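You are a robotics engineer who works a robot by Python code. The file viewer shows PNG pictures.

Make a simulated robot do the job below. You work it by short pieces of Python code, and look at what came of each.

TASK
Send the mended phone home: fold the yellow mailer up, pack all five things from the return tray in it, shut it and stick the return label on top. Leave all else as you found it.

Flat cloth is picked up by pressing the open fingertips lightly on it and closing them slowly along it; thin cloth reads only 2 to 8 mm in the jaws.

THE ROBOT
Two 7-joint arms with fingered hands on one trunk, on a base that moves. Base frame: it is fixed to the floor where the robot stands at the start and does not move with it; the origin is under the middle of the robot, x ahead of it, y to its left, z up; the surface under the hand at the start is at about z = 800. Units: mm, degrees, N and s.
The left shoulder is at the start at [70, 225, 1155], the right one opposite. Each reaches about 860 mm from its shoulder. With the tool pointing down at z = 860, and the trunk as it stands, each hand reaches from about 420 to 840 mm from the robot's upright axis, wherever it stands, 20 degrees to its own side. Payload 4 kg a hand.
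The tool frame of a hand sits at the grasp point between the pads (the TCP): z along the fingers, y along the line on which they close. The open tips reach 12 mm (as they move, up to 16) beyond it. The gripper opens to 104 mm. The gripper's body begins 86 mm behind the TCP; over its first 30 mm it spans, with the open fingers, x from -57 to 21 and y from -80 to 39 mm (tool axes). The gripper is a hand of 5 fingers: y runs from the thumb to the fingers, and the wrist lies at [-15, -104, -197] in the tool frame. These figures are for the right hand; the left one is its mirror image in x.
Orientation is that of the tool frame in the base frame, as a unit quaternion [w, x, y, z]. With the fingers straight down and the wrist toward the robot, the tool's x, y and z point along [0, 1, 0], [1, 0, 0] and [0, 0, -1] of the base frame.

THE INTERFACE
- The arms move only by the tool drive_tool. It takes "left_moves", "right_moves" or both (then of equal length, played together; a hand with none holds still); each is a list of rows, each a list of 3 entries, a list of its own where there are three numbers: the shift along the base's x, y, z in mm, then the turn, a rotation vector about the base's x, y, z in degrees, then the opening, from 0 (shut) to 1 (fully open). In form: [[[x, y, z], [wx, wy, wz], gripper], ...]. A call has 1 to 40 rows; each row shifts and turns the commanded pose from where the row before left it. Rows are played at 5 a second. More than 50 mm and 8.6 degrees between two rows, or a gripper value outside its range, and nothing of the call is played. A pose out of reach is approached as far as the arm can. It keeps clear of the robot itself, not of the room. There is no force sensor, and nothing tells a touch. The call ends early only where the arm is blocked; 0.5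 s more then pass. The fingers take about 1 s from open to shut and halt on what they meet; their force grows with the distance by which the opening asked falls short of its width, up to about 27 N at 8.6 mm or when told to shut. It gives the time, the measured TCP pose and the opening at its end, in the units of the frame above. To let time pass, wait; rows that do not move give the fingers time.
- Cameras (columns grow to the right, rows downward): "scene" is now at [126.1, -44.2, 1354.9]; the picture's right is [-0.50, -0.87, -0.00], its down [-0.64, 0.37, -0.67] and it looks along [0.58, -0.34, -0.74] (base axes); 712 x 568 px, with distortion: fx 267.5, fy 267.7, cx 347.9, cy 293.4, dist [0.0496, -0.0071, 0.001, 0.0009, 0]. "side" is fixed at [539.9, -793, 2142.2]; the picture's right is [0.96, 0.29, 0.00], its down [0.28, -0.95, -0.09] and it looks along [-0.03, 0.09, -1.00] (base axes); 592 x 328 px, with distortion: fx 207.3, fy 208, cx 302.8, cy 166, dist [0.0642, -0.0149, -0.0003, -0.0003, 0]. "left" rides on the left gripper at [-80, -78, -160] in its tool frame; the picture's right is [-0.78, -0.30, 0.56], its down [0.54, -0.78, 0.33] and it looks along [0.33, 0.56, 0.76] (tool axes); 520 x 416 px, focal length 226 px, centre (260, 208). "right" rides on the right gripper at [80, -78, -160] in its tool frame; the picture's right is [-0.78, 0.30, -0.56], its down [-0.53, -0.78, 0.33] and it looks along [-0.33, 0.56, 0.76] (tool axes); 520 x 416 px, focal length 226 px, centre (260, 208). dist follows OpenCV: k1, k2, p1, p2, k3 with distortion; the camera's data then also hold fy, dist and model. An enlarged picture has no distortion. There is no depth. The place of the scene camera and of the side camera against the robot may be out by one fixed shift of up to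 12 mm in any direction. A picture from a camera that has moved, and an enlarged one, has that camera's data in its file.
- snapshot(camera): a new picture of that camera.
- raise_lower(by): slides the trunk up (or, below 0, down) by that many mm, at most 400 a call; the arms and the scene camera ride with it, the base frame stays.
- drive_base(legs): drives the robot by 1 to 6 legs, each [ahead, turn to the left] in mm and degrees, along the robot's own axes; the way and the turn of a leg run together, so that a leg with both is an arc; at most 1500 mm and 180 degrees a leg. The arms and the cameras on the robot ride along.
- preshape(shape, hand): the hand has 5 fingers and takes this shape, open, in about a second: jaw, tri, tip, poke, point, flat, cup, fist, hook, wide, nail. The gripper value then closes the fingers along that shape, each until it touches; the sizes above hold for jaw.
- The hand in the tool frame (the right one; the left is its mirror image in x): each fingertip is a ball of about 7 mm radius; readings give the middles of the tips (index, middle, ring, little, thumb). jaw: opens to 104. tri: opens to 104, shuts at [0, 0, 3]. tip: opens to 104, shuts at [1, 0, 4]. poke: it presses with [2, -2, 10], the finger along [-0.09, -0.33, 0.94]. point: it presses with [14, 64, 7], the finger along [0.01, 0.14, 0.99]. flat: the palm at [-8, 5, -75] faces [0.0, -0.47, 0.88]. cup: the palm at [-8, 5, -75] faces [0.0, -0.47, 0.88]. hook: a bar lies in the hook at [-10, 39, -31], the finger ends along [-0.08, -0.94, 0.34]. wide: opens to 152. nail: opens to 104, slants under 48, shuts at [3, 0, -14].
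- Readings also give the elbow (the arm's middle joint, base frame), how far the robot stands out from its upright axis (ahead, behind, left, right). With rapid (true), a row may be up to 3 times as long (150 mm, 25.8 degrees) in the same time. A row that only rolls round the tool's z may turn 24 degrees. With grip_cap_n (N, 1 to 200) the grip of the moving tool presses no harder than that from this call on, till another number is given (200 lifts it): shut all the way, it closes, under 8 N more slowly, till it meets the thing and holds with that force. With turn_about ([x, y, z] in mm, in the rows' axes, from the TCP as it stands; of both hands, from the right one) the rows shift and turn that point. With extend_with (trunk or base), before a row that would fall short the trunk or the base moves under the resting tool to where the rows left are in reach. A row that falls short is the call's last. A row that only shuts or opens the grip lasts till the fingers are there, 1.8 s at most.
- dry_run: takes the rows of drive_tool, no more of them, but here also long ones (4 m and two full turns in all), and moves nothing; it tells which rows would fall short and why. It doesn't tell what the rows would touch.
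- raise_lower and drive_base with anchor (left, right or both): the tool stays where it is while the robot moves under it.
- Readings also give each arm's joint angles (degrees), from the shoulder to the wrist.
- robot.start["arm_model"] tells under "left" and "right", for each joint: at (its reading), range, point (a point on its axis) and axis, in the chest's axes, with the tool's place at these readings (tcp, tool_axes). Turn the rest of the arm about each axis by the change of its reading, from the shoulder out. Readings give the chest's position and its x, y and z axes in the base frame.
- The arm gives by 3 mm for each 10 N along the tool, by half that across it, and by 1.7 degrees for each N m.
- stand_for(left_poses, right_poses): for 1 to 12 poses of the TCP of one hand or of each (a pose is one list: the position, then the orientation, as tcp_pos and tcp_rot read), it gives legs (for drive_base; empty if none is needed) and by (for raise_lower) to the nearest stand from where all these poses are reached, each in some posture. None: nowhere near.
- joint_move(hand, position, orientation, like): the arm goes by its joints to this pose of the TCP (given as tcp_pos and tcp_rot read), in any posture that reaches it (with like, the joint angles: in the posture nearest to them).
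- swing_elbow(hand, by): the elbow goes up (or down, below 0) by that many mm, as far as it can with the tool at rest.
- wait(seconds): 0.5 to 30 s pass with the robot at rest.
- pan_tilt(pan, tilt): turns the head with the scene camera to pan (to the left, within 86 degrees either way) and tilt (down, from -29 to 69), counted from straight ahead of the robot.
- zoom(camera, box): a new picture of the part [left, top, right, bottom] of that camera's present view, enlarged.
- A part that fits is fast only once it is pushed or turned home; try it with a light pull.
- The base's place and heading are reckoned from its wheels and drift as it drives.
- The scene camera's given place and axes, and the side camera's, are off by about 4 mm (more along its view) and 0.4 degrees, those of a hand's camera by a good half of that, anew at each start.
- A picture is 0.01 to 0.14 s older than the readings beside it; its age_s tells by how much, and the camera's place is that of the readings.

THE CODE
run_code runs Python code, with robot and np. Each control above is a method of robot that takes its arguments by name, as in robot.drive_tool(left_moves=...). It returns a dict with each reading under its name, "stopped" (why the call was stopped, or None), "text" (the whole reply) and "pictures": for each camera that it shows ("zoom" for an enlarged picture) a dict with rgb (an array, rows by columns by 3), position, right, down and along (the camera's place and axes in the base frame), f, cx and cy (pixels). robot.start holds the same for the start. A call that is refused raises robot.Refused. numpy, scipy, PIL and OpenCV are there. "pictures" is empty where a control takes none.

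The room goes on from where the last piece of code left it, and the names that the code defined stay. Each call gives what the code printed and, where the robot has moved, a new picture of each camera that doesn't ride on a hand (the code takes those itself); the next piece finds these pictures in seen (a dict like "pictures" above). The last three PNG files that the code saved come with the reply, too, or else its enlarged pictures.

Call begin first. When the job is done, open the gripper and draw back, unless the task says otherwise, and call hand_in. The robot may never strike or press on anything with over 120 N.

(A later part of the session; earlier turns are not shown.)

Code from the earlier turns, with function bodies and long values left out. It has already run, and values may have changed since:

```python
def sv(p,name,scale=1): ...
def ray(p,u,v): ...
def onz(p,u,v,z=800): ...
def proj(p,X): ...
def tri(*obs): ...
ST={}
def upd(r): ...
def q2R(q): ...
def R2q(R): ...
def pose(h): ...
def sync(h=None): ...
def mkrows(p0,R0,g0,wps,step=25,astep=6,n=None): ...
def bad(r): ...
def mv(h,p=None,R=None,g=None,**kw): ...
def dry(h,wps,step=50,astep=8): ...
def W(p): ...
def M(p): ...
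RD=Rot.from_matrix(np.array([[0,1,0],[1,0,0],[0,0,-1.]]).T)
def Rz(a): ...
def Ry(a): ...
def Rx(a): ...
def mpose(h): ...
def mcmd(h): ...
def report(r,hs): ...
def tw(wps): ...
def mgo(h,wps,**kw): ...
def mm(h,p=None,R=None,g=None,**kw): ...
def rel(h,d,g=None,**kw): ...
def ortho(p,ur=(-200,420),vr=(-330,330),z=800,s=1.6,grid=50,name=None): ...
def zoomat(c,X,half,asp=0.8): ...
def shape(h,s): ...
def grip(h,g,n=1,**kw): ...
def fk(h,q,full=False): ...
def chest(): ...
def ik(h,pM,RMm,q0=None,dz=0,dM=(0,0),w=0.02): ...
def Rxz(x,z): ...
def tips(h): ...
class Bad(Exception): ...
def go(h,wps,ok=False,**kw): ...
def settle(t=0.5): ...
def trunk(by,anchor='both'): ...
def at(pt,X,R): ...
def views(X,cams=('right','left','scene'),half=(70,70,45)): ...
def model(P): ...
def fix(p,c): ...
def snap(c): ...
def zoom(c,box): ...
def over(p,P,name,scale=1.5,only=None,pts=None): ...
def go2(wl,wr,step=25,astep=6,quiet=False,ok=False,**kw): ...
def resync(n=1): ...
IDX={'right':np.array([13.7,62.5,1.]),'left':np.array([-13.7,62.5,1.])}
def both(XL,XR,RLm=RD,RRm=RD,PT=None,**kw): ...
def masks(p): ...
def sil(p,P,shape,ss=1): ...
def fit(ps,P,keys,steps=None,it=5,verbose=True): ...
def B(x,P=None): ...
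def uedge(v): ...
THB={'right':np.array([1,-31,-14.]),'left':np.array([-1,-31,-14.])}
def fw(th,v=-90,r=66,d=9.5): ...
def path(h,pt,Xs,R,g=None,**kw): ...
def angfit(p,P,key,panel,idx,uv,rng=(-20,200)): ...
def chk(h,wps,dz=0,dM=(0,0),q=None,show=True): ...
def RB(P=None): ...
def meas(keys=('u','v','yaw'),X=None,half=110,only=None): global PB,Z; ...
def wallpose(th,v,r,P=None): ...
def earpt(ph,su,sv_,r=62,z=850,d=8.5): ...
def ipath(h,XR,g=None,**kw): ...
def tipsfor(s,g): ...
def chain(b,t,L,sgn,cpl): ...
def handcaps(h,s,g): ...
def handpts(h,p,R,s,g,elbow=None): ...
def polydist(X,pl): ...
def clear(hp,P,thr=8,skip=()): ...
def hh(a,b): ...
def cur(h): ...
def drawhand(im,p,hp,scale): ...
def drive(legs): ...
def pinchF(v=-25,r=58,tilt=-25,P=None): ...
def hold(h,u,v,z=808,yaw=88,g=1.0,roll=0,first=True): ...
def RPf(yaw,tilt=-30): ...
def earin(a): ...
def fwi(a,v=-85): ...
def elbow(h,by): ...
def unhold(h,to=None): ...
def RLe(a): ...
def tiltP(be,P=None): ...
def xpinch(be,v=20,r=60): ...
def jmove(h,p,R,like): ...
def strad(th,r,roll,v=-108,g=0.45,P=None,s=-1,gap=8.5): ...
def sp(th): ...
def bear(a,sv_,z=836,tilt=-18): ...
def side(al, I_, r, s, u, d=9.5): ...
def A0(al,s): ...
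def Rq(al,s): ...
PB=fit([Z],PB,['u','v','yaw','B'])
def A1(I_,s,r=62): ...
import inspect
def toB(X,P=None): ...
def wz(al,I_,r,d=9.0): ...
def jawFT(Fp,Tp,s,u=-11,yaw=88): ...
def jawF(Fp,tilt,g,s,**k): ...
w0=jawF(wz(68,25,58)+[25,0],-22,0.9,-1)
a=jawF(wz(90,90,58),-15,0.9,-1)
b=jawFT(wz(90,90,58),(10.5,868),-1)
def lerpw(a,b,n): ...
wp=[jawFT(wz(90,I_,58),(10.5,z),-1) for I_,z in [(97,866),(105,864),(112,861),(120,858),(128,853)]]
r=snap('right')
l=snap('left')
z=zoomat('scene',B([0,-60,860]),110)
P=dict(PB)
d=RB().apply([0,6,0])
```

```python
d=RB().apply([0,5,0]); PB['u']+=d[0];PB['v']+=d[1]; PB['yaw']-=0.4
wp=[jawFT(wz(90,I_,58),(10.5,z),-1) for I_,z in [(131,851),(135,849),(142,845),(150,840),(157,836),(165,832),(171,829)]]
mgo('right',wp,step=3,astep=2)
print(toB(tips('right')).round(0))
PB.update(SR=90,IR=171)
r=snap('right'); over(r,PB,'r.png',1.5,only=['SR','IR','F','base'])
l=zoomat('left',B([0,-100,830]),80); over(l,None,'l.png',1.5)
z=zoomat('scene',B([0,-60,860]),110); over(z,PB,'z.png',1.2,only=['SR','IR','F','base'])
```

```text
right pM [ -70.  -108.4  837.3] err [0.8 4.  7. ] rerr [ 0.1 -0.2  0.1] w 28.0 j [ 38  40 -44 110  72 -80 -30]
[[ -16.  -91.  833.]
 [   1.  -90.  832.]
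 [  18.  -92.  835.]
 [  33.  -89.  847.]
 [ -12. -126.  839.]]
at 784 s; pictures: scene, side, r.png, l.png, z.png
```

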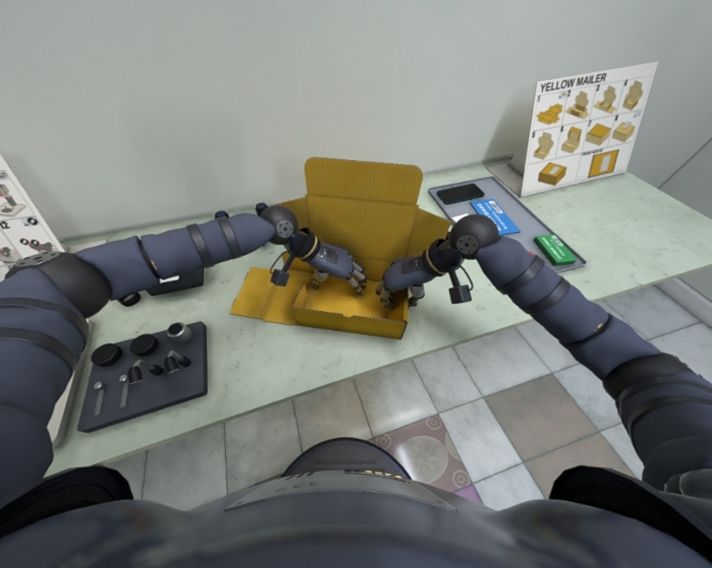

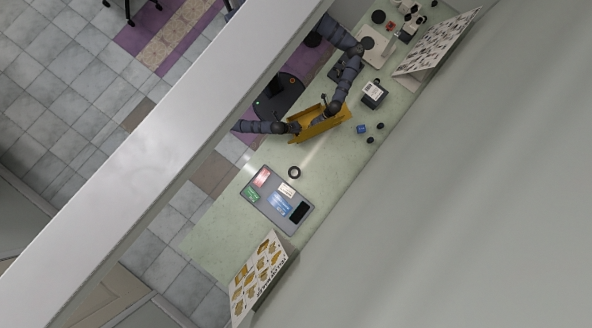

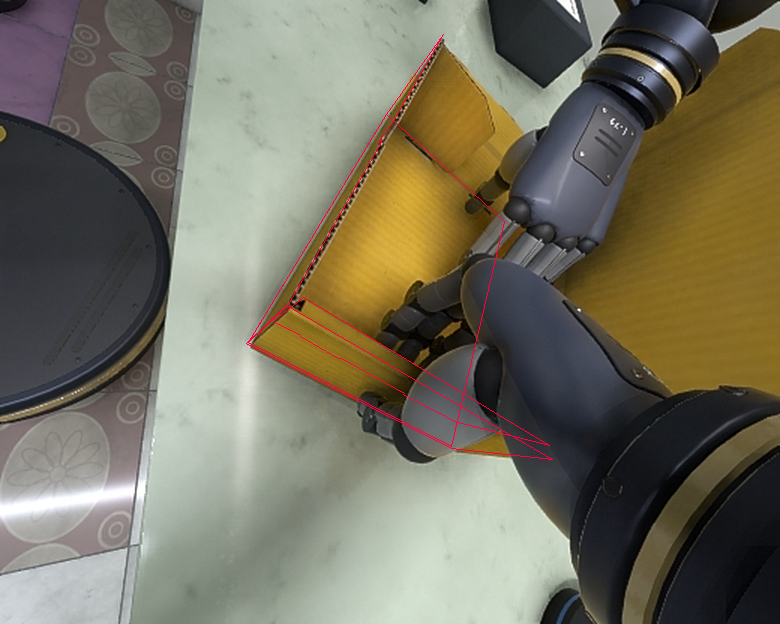

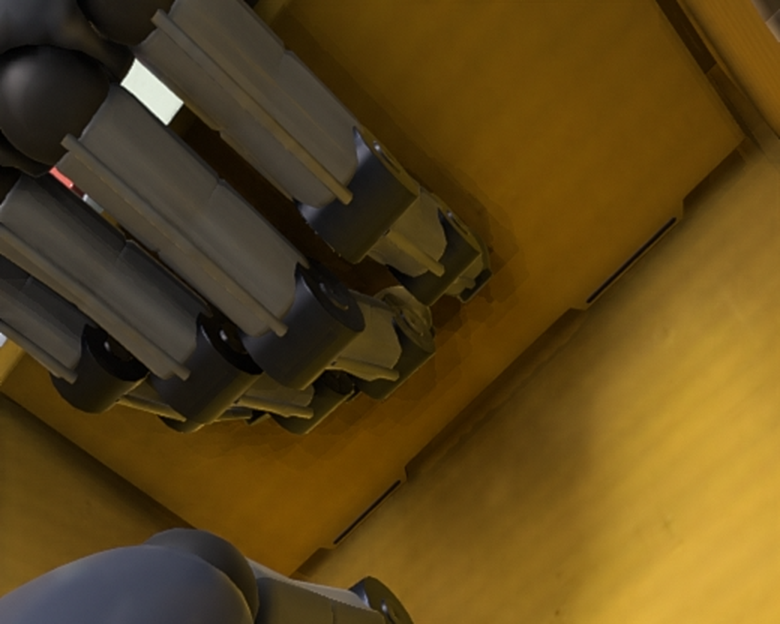

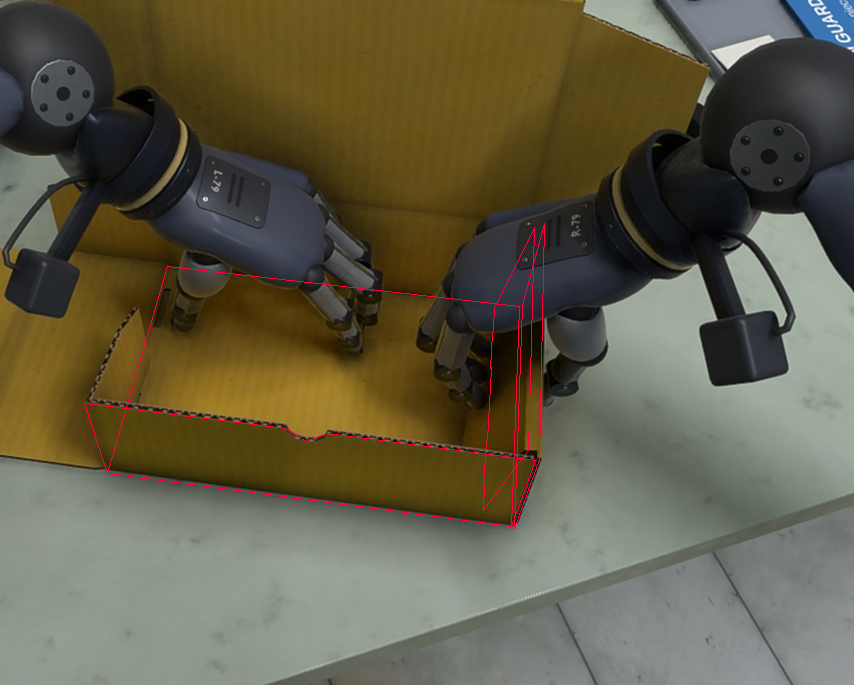

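```python
upd(robot.wait(seconds=0.6))
print(mpose('right')[0],mcmd('right')[0],ST['right_gripper'] if 'right_gripper' in ST else list(ST.keys()))
print(toB(tips('right')).round(0))
```

```text
[ -70.09 -108.29  837.2 ] [ -70.84 -112.39  830.28] ['stopped', 't', 'left_tcp_pos', 'left_tcp_rot', 'left_width', 'left_shape', 'left_fingertips', 'left_joint angles', 'left_elbow', 'right_tcp_pos', 'right_tcp_rot', 'right_width', 'right_shape', 'right_fingertips', 'right_joint angles', 'right_elbow', 'trunk travel left (down, up)', 'robot x, y, heading', 'stands out', 'chest position', 'chest axes', 'head pan, tilt', "right joints allow a turn about the tool's z of", "left joints allow a turn about the tool's z of", 'left hand out of reach, approached as far as the arm can', 'right hand out of reach, approached as far as the arm can', 'stopped in row 10 (left hand)']
[[ -16.  -91.  833.]
 [   1.  -90.  832.]
 [  18.  -92.  835.]
 [  33.  -89.  847.]
 [ -12. -126.  839.]]
at 785 s; pictures: scene, side
```

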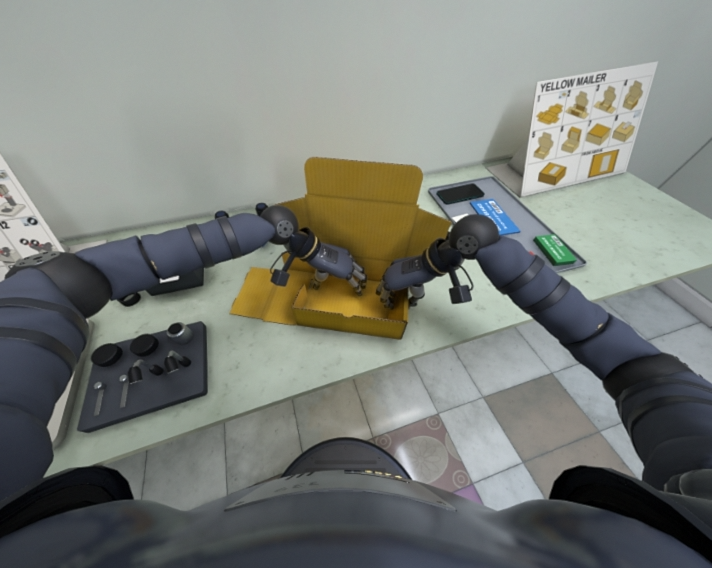

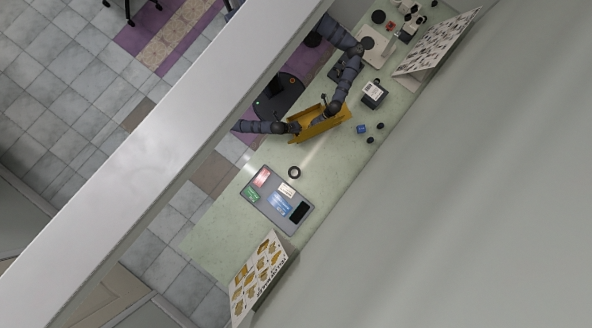

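```python
p,R=mpose('right')
mm('right',p+[0,-1,1],R,step=3)
upd(robot.wait(seconds=0.5)); print(mpose('right')[0], ST['right_width'])
print(toB(tips('right')).round(0))
l=zoomat('left',B([0,-100,850]),90); over(l,None,'l.png',1.5)
r=snap('right'); over(r,None,'r.png',1.5)
```

```text
right pM [ -68.6 -108.7  839.1] err [1.5 0.6 0.9] rerr [-0.2  0.2  0.1] w 27.0 j [ 39  40 -44 110  72 -80 -30]
[ -68.48 -108.5   839.3 ] 25.8
[[ -15.  -92.  834.]
 [   2.  -91.  835.]
 [  19.  -92.  837.]
 [  35.  -91.  850.]
 [ -10. -126.  839.]]
at 786 s; pictures: scene, side, l.png, r.png
```

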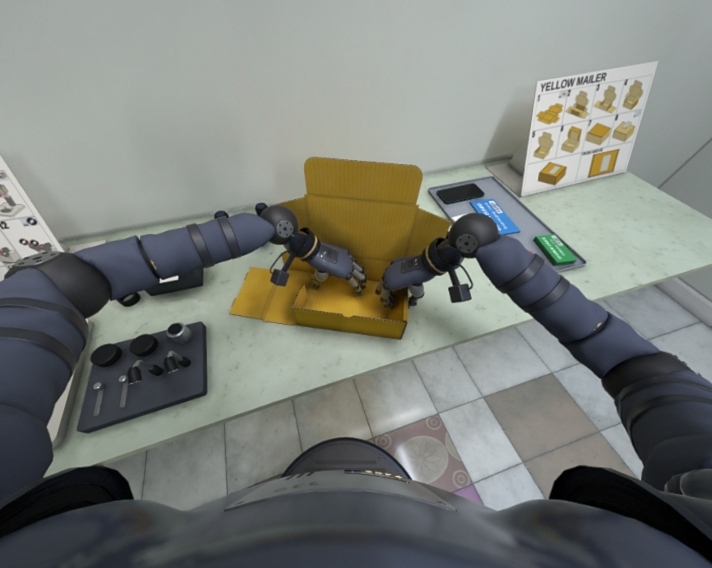

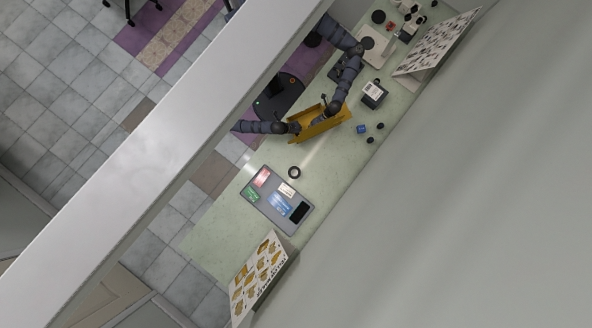

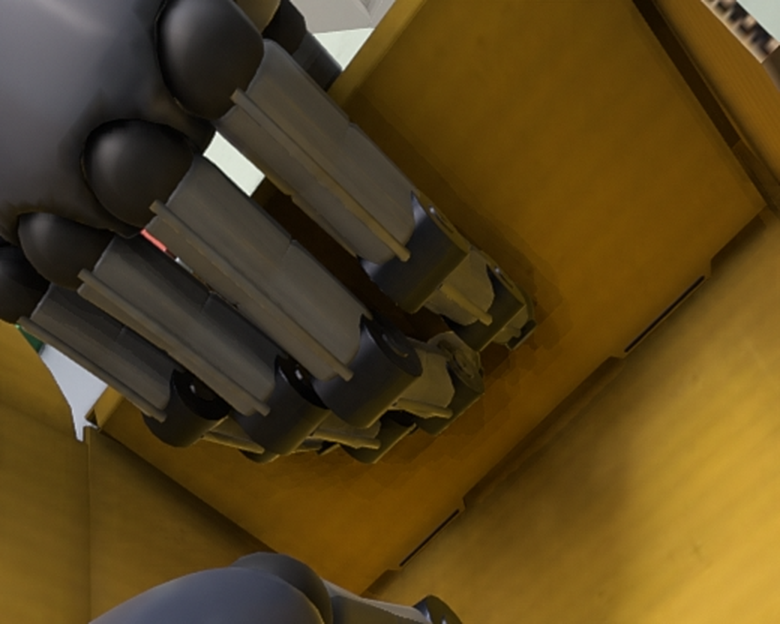

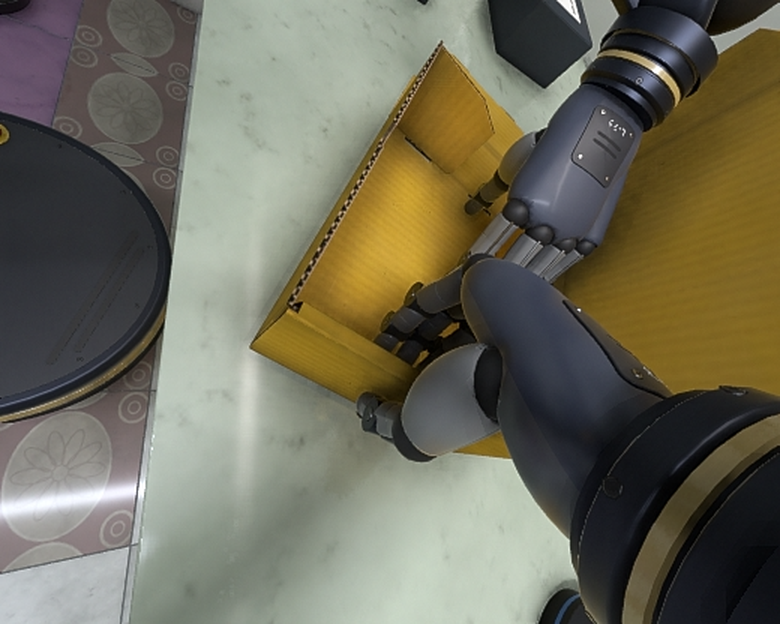

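```python
p,R=mcmd('right')
o=RB().apply([0,-1,0])
mgo('right',[(p+o*3,R,0.15),(p+o*6,R,0.08),(p+o*7.5,R,0.0)],step=1.5,grip_cap_n=20)
upd(robot.wait(seconds=1.0)); print(mpose('right')[0],mcmd('right')[0], ST['right_width'])
print(toB(tips('right')).round(0))
l=zoomat('left',B([0,-110,830]),80); over(l,None,'l.png',1.5)
r=snap('right'); over(r,PB,'r.png',1.5,only=['SR','F','base'])
```

```text
right pM [ -69.5 -113.3  839. ] err [1.5 3.4 0.8] rerr [ 0.4 -0.   0.3] w 21.4 j [ 38  40 -44 110  73 -80 -31]
[ -69.65 -113.79  839.  ] [ -71.08 -116.72  838.2 ] 21.5
[[ -15.  -98.  834.]
 [   1.  -96.  835.]
 [  18.  -97.  837.]
 [  33.  -98.  850.]
 [ -10. -129.  838.]]
at 789 s; pictures: scene, side, l.png, r.png
```

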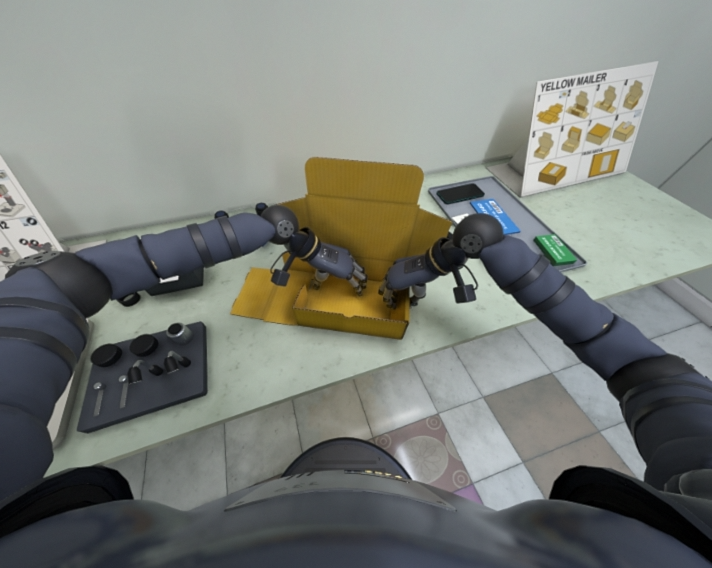

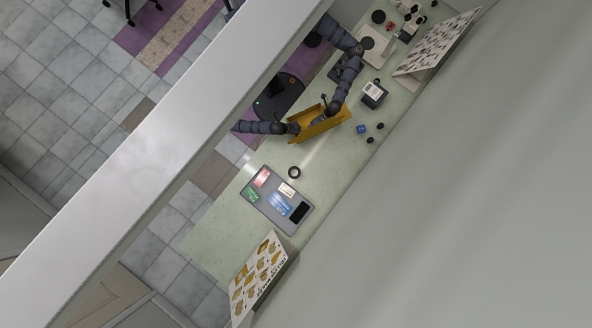

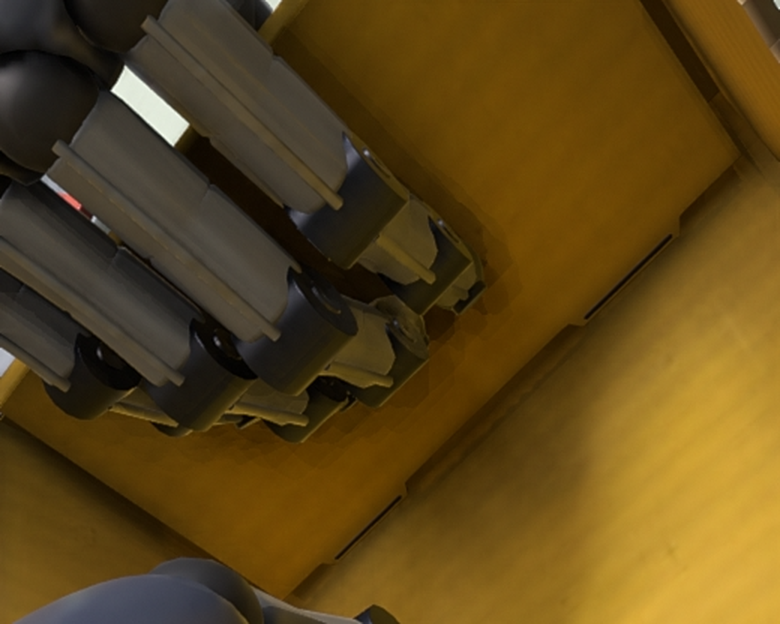

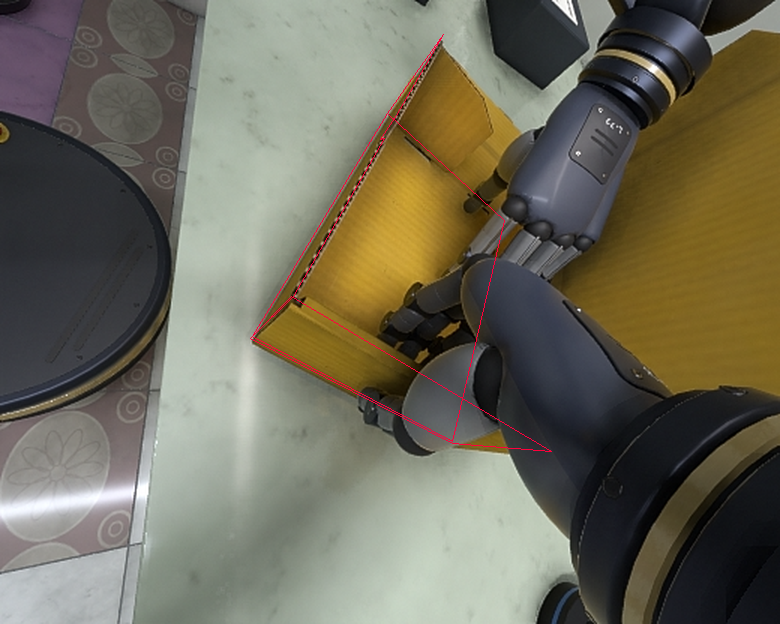

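```python
grip('right',0.0,n=3,grip_cap_n=200)
upd(robot.wait(seconds=1.0)); print(mpose('right')[0],mcmd('right')[0], ST['right_width'])
print(toB(tips('right')).round(0))
l=zoomat('left',B([0,-110,815]),70); over(l,dict(PB,IR=168),'l.png',1.5,only=['IR','base','slot-11','slot-1-1'])
z=zoomat('scene',B([0,-110,840]),60); over(z,None,'z.png',1.2)
r=zoomat('right',B([-50,-115,860]),70); over(r,None,'r.png',1.5)
```

```text
[ -70.29 -117.07  838.  ] [ -71.08 -116.72  838.2 ] 11.2
[[ -16. -108.  834.]
 [   1. -107.  835.]
 [  18. -106.  838.]
 [  33. -106.  850.]
 [ -11. -126.  838.]]
at 791 s; pictures: scene, side, l.png, z.png, r.png
```

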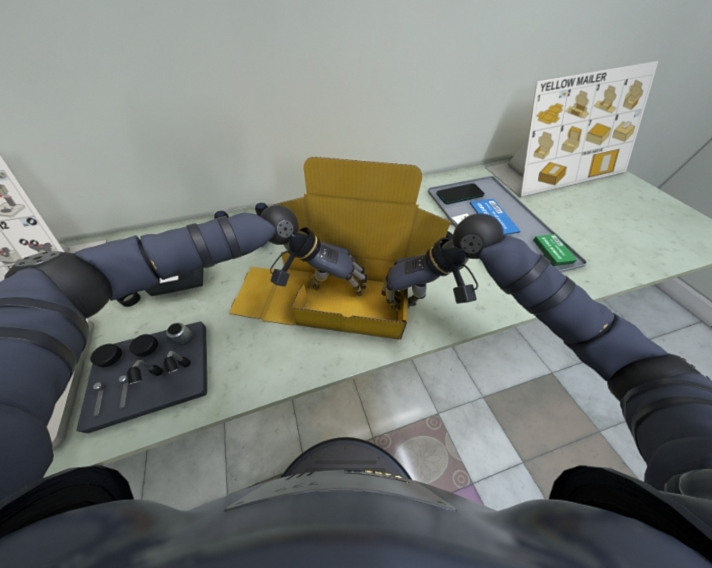

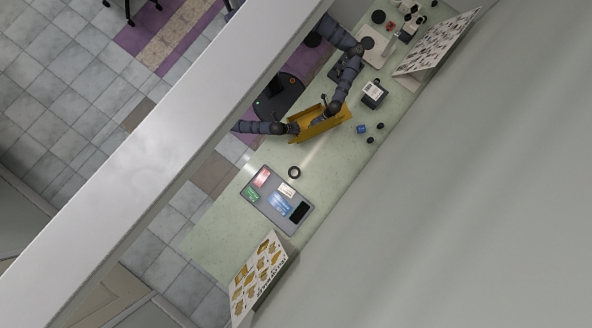

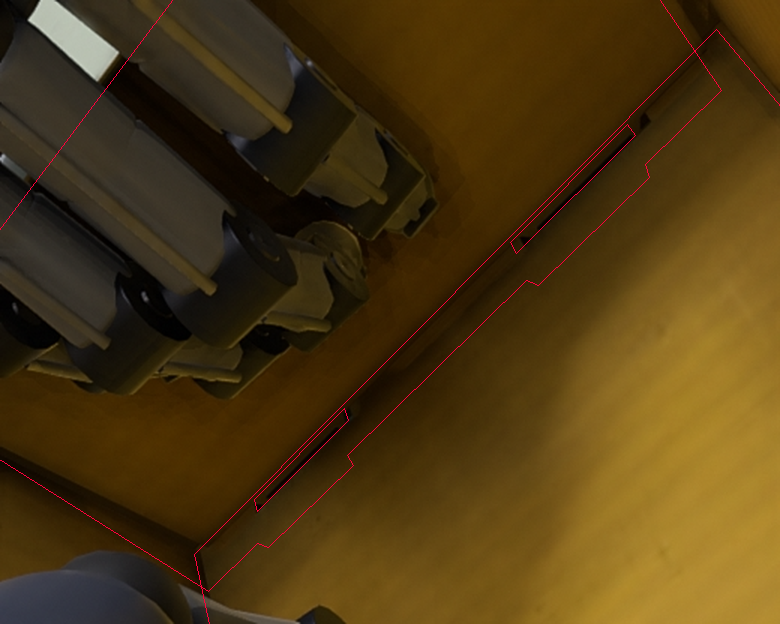

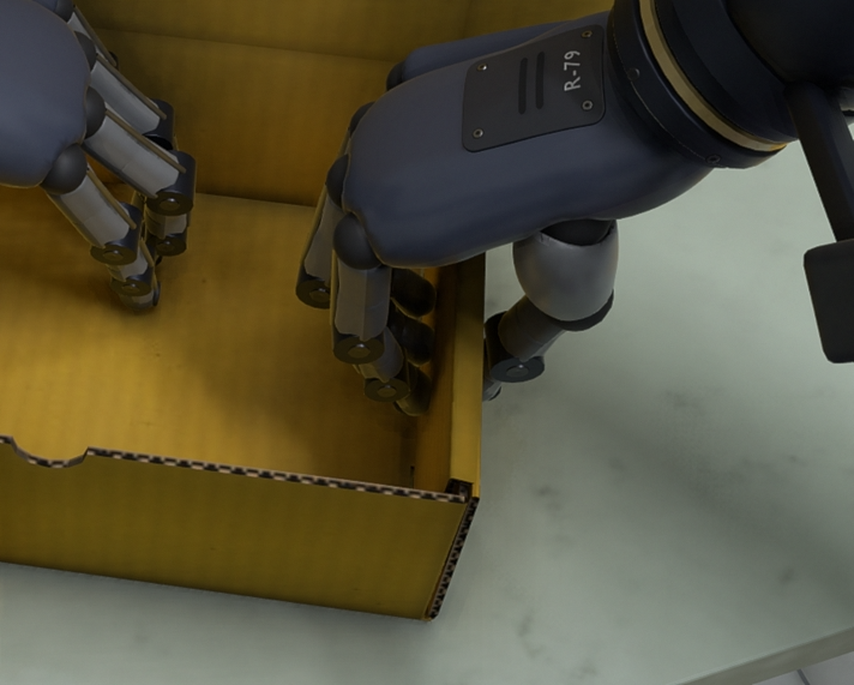

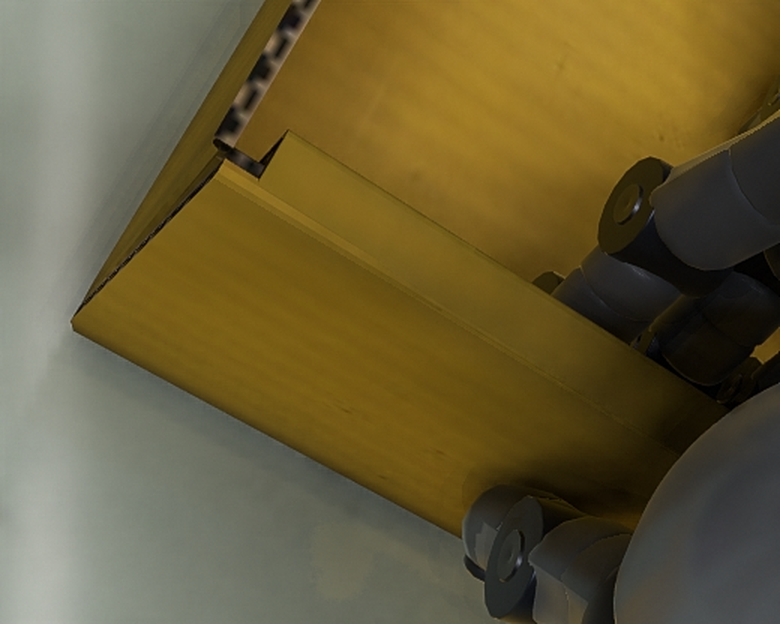

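```python
upd(robot.wait(seconds=12))
p,R=mcmd('right')
grip('right',0.4,n=3)
mgo('right',[(p+[0,0,110],R,0.4)],step=20)
PB.update(SR=90,IR=180)
l=zoomat('left',B([0,-110,815]),70); over(l,None,'l.png',1.5)
z=zoomat('scene',B([0,-60,860]),110); over(z,PB,'z.png',1.2,only=['SR','IR','F','base'])
r=snap('right'); over(r,None,'r.png',1.5)
```

```text
right pM [ -69.6 -113.5  947.5] err [ 1.5  3.2 -0.7] rerr [-0.   0.1  0.1] w 40.0 j [ 50  39 -40 114  81 -91 -21]
at 806 s; pictures: scene, side, l.png, z.png, r.png
```

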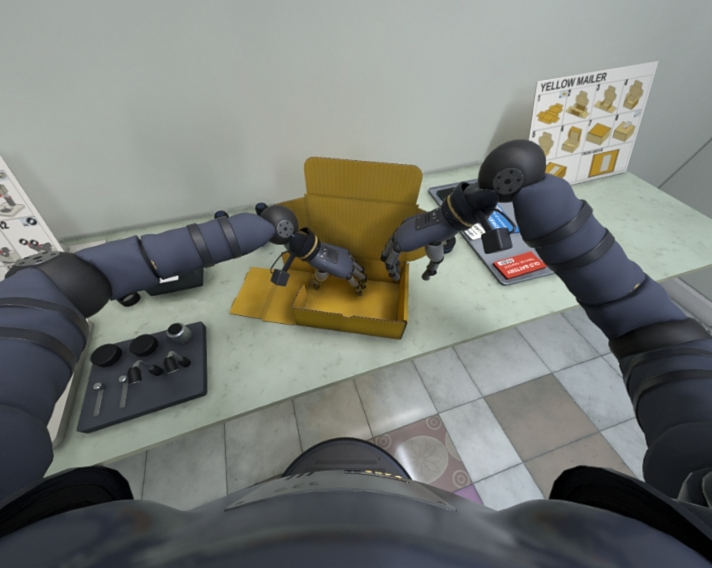

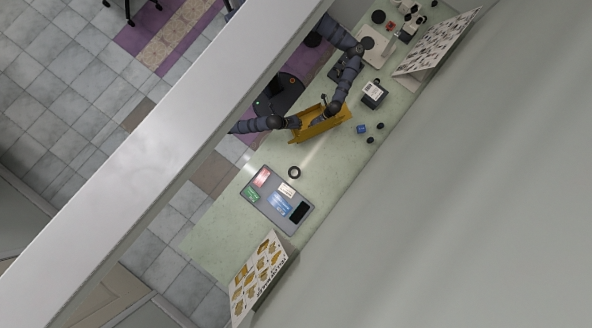

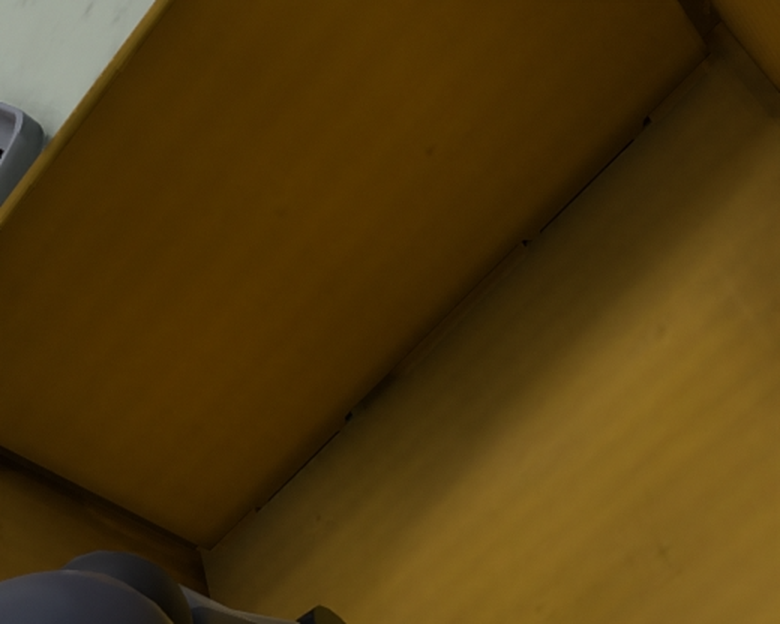

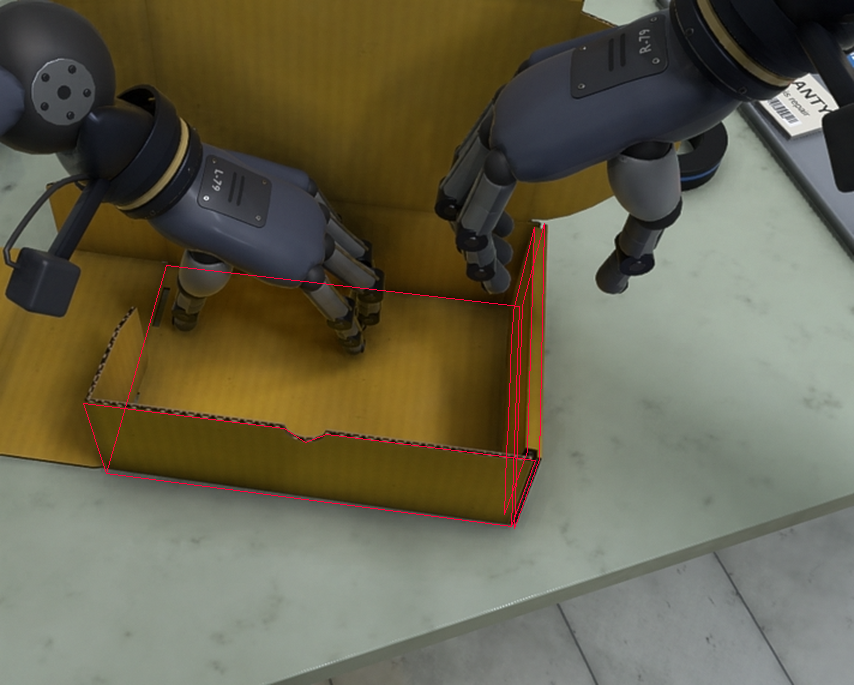

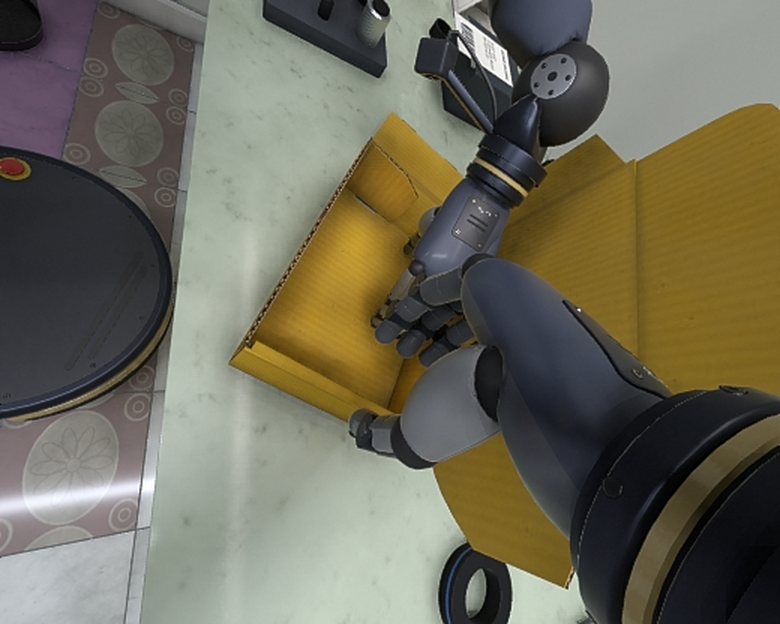

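```python
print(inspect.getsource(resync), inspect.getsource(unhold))
sync('right')
Rw=RPf(89,3)
Xw=B([-11,-116.3,842])
mgo('right',[(Xw+[0,0,60],Rw,0.4),(Xw,Rw,0.4)],step=15)
mgo('right',[(Xw,Rw,0.25),(Xw,Rw,0.15),(Xw,Rw,0.0)],grip_cap_n=18)
upd(robot.wait(seconds=0.7)); print(ST['right_width'],toB(tips('right')).round(0))
# lift left
p,R=mpose('left'); sync('left')
mgo('left',[(p+RB().apply([-10,0,10]),R,0.9),(B([-10,60,960]),RPf(-88,-10),0.9)],step=20)
meas(keys=('u','v','yaw','B')); print(PB)
```

```text
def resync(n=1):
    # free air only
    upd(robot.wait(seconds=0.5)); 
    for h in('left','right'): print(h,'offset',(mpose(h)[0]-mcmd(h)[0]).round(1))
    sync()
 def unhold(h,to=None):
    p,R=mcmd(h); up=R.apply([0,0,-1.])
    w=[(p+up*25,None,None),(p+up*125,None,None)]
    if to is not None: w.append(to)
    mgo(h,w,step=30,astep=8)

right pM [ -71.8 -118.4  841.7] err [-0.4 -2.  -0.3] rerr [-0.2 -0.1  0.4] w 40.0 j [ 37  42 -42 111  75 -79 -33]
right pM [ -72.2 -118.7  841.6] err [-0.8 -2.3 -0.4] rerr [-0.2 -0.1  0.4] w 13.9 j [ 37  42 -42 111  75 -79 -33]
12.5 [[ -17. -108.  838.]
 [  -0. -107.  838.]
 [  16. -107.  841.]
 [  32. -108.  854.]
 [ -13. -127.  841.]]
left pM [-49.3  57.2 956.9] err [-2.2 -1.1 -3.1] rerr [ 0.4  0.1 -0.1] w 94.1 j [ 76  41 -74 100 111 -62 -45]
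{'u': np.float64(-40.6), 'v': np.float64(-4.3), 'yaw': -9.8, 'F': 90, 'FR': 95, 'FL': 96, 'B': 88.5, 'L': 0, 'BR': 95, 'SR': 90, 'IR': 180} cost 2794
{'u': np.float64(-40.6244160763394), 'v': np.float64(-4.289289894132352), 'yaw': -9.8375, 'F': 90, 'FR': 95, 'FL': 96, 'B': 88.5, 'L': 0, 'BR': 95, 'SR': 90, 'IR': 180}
at 814 s; pictures: scene, side, a.png
```

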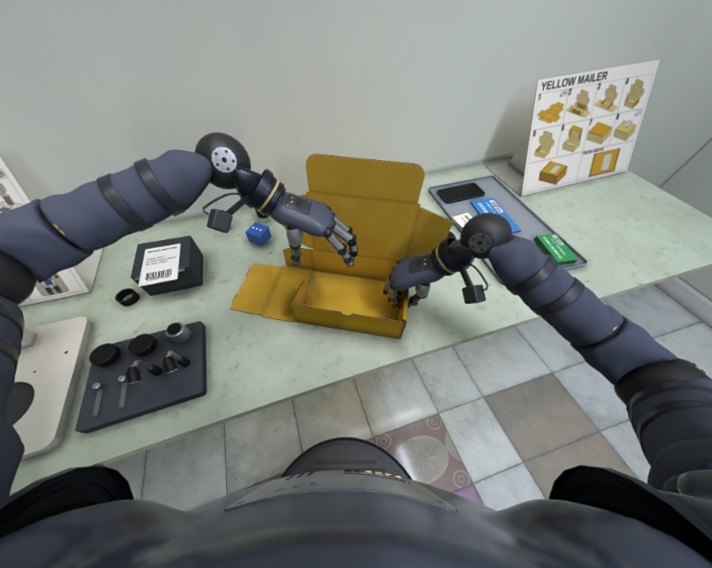

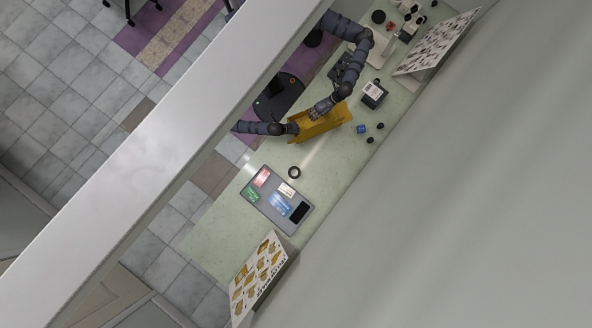

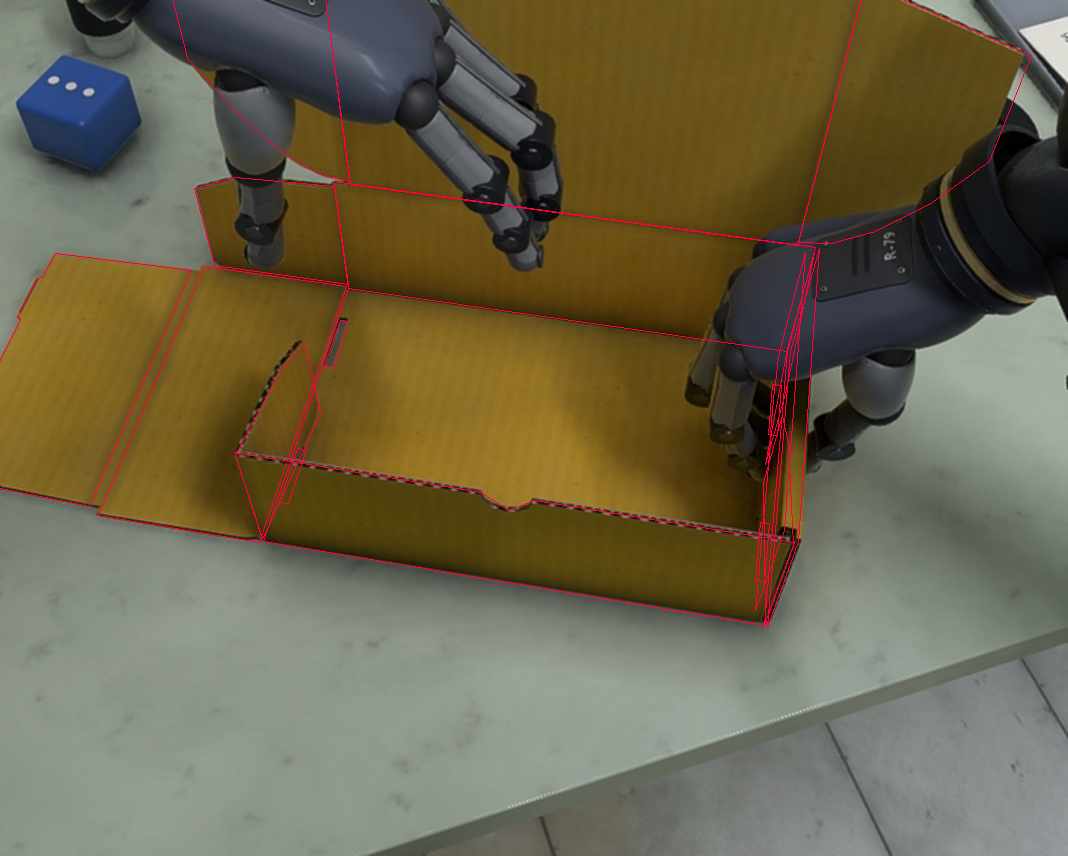

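```python
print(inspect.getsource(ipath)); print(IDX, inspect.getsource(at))
def ip(h,X,R): return (at(IDX[h],X,R),R,1.0)
wp=[]
for a in [-15,0,20,40,60,80,100,119]:
    X,R=bear(a,1); w=ip('left',X,R); wp.append(w)
    print(a,clear(handpts('left',w[0],w[1],'point',1.0),dict(PB,BL=max(a,0)),10))
chk('left',wp)
X,R=bear(-15,1)
for dv,du,dz in [(60,0,0),(60,0,60),(90,-30,80),(90,-100,110)]:
    w=ip('left',X+RB().apply([du,dv,dz]),R); print(dv,du,dz,np.round(w[0]),clear(handpts('left',w[0],w[1],'point',1.0),PB,15))
```

```text
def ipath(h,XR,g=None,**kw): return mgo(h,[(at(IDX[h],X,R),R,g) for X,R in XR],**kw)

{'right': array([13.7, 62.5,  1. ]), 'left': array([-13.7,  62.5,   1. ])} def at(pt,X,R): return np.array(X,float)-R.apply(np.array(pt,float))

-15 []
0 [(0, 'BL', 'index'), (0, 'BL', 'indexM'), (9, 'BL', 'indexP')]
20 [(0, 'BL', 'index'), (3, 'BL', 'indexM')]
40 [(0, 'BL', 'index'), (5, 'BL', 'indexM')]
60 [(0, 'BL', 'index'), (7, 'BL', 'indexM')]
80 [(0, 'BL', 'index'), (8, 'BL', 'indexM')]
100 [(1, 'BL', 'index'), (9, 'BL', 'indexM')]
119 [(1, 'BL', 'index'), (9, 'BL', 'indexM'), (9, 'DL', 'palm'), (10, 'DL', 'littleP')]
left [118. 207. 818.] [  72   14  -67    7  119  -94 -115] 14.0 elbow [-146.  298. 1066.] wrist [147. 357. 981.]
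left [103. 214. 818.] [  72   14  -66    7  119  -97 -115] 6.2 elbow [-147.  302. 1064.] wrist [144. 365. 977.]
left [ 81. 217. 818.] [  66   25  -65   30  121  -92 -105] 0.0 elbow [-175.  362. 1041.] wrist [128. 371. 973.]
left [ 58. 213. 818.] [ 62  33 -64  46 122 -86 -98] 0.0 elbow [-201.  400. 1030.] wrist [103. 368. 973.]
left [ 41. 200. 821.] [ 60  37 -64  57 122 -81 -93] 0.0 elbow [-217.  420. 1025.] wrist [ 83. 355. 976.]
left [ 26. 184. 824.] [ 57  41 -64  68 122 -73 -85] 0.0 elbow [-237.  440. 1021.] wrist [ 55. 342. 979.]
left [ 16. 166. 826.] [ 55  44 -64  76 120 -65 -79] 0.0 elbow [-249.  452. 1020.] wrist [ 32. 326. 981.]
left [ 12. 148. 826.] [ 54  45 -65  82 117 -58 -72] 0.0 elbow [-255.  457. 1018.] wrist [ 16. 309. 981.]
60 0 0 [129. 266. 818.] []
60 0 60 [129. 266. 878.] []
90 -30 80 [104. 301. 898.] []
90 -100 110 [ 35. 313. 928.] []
at 814 s; pictures: none, as the robot has not moved
```

```python
print(THB)
PB0=dict(PB)
pr,Rr_=mcmd('right')
def movedP(dp,dyaw,P=None,piv=None):
    P=dict(P or PB); piv=np.array(piv if piv is not None else mcmd('right')[0]); c=np.array([P['u'],P['v'],piv[2]])
    c2=piv+np.r_[dp,0]+Rz(dyaw).apply(c-piv); P['u'],P['v']=float(c2[0]),float(c2[1]); P['yaw']+=dyaw; return P
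for dp,dy in [((0,-40),12),((-5,-50),15),((0,-60),18)]:
    PB=movedP(dp,dy,PB0); print(dp,dy,{k:round(PB[k],1) for k in('u','v','yaw')}, 'corner',B([-76,283,0]).round(),B([-80,-120,0]).round())
    wp=[ip('left',*bear(a,1)) for a in [-15,20,60,119]]
    chk('left',wp)
    chk('right',[(pr+np.r_[dp,0],Rz(dy)*Rr_)])
    chk('left',[A0(a,1) for a in (0,30,60,89)]+[A1(60,1)])
PB=dict(PB0)
p=snap('scene'); ortho(p,(-350,300),(-350,550),800,1.0,name='o.png')
```

```text
{'right': array([  1., -31., -14.]), 'left': array([ -1., -31., -14.])}
(0, -40) 12 {'u': -64.6, 'v': -40.3, 'yaw': 2.2} corner [-151.  240.    0.] [-140. -163.    0.]
left [ 47. 199. 818.] [ 58  41 -66  63 124 -71 -87] 0.0 elbow [-232.  438. 1026.] wrist [ 64. 359. 973.]
left [  8. 202. 818.] [ 55  48 -66  76 124 -65 -83] 0.0 elbow [-264.  469. 1027.] wrist [ 22. 362. 973.]
left [-28. 176. 821.] [ 52  53 -67  89 122 -57 -76] 0.0 elbow [-285.  487. 1030.] wrist [-19. 337. 976.]
left [-45. 120. 826.] [ 52  54 -72 105 103 -36 -48] 0.0 elbow [-293.  493. 1032.] wrist [-75. 278. 981.]
right [ -71. -156.  842.] [ 38  45 -40 106  84 -83 -50] 0.0 elbow [-288. -437.  973.] wrist [ -51. -249. 1044.]
left [-119.  200.  795.] [  7  70 -43 115 135 -19 -87] 0.1 elbow [-431.  541. 1035.] wrist [-201.  371.  914.]
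left [-110.  176.  882.] [ 24  71 -45 118 127 -35 -71] 0.0 elbow [-398.  543. 1053.] wrist [-151.  362. 1001.]
left [-101.  109.  942.] [ 42  60 -50 118 117 -45 -54] 0.0 elbow [-332.  514. 1033.] wrist [-110.  299. 1061.]
left [-98.  24. 949.] [ 54  45 -59 119  92 -49 -25] 0.0 elbow [-255.  458. 1020.] wrist [-105.  196. 1092.]
left [-97.  -8. 923.] [ 54  39 -63 116  84 -49 -21] 0.0 elbow [-238.  431. 1006.] wrist [-103.  159. 1072.]
(-5, -50) 15 {'u': -75.7, 'v': -50.1, 'yaw': 5.2} corner [-177.  225.    0.] [-145. -177.    0.]
left [ 23. 195. 818.] [ 56  46 -66  74 123 -64 -82] 0.0 elbow [-255.  461. 1026.] wrist [ 32. 356. 973.]
left [-16. 195. 818.] [ 52  53 -66  85 123 -59 -79] 0.0 elbow [-286.  487. 1030.] wrist [-10. 356. 973.]
left [-50. 168. 821.] [ 50  56 -68  97 119 -50 -71] 0.0 elbow [-303.  500. 1034.] wrist [-49. 329. 976.]
left [-65. 111. 826.] [ 49  56 -71 111  93 -33 -36] 0.0 elbow [-305.  498. 1029.] wrist [-103.  267.  981.]
right [ -76. -166.  842.] [ 37  46 -39 106  86 -85 -54] 0.0 elbow [-292. -442.  975.] wrist [ -51. -258. 1044.]
left [-142.  187.  795.] [ -2  71 -39 121 127 -12 -81] 0.1 elbow [-448.  542. 1035.] wrist [-233.  353.  914.]
left [-133.  164.  882.] [ 16  73 -40 124 120 -29 -64] 0.0 elbow [-415.  546. 1055.] wrist [-183.  347. 1001.]
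left [-120.   97.  942.] [ 36  60 -46 124 108 -42 -45] 0.0 elbow [-345.  515. 1023.] wrist [-139.  286. 1061.]
left [-112.   12.  949.] [ 48  42 -54 123  81 -52 -16] 0.0 elbow [-261.  447.  996.] wrist [-128.  184. 1092.]
left [-110.  -19.  923.] [ 48  36 -58 120  74 -53 -13] 0.0 elbow [-247.  418.  979.] wrist [-124.  147. 1072.]
(0, -60) 18 {'u': -76.8, 'v': -60.3, 'yaw': 8.2} corner [-192.  209.    0.] [-139. -190.    0.]
left [  9. 190. 818.] [ 54  49 -67  80 123 -58 -78] 0.0 elbow [-270.  475. 1028.] wrist [ 10. 351. 973.]
left [-30. 188. 818.] [ 51  55 -68  91 122 -53 -75] 0.0 elbow [-298.  497. 1035.] wrist [-32. 349. 973.]
left [-63. 159. 821.] [ 50  58 -70 102 117 -44 -66] 0.0 elbow [-310.  507. 1040.] wrist [-70. 320. 976.]
left [-74. 101. 826.] [ 45  55 -69 114  82 -32 -25] 0.0 elbow [-311.  497. 1019.] wrist [-120.  255.  981.]
right [ -71. -176.  842.] [ 38  46 -39 103  88 -87 -58] 0.0 elbow [-289. -441.  977.] wrist [ -41. -267. 1044.]
left [-156.  173.  795.] [ 44  77 -94 125  85  10 -34] 0.1 elbow [-396.  551. 1086.] wrist [-255.  334.  914.]
left [-145.  151.  882.] [ 106   72 -144  129   35   11   30] 0.1 elbow [-348.  546. 1173.] wrist [-205.  330. 1000.]
left [-129.   85.  942.] [ 117   56 -143  128   38   13   40] 0.0 elbow [-278.  502. 1231.] wrist [-157.  272. 1060.]
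left [-117.    0.  949.] [ 111   40 -127  126   44   -4   48] 0.0 elbow [-209.  436. 1239.] wrist [-141.  170. 1092.]
left [-112.  -31.  923.] [ 103   34 -122  122   41   -9   49] 0.0 elbow [-182.  409. 1209.] wrist [-136.  134. 1071.]
at 814 s; pictures: o.png
```

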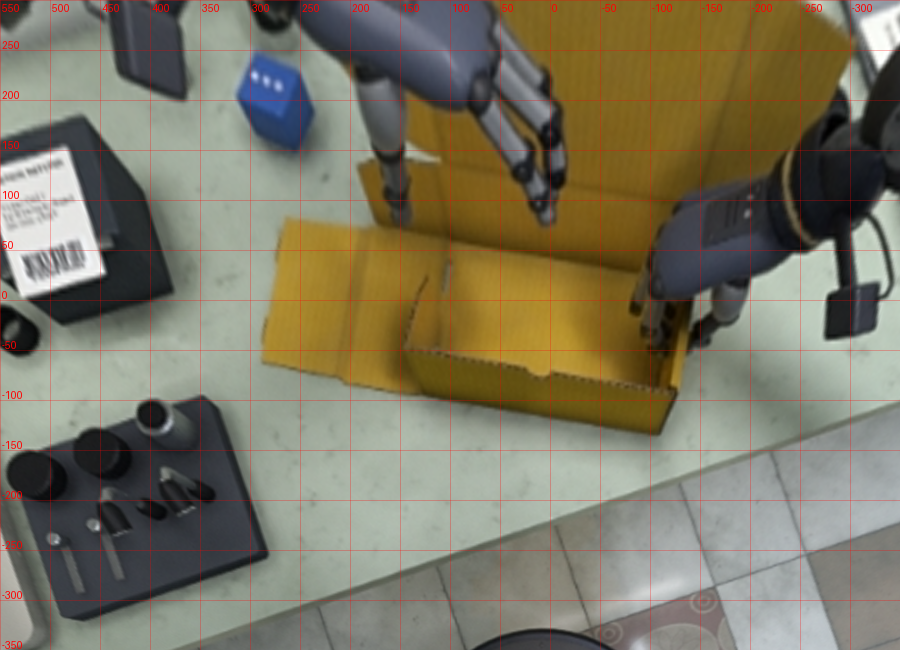

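```python
sync('left')
PBn=movedP((5,-40),9,PB0)
Rl=RB(PBn)*Rz(-93)*Ry(-18)*RD
mgo('left',[(np.array([-70,150,975.]),Rl,0.9),(np.array([-60,290,960.]),Rl,0.9)],step=25)
shape('left','point')
grip('right',0.0,grip_cap_n=200)
pr,Rr_=mcmd('right')
mm('right',pr+[5,-40,0],Rz(9)*Rr_,step=5,astep=1.2)
PB=PBn
meas(keys=('u','v','yaw')); print(PB)
```

```text
left pM [-61.3 291.8 960.1] err [-1.3  1.8  0.1] rerr [0.1 0.4 0. ] w 94.1 j [ 64  68 -63  91 134 -79 -79]
right pM [ -64.9 -157.9  842.2] err [ 1.5 -1.6  0.2] rerr [ 0.4 -0.1  0.1] w 8.5 j [ 37  45 -40 106  84 -81 -48]
{'u': -43.0, 'v': -40.9, 'yaw': -6.8, 'F': 90, 'FR': 95, 'FL': 96, 'B': 88.5, 'L': 0, 'BR': 95, 'SR': 90, 'IR': 180} cost 1655
{'u': -43.036184196841496, 'v': -40.857254530144886, 'yaw': -6.8375, 'F': 90, 'FR': 95, 'FL': 96, 'B': 88.5, 'L': 0, 'BR': 95, 'SR': 90, 'IR': 180}
at 821 s; pictures: scene, side, a.png
```

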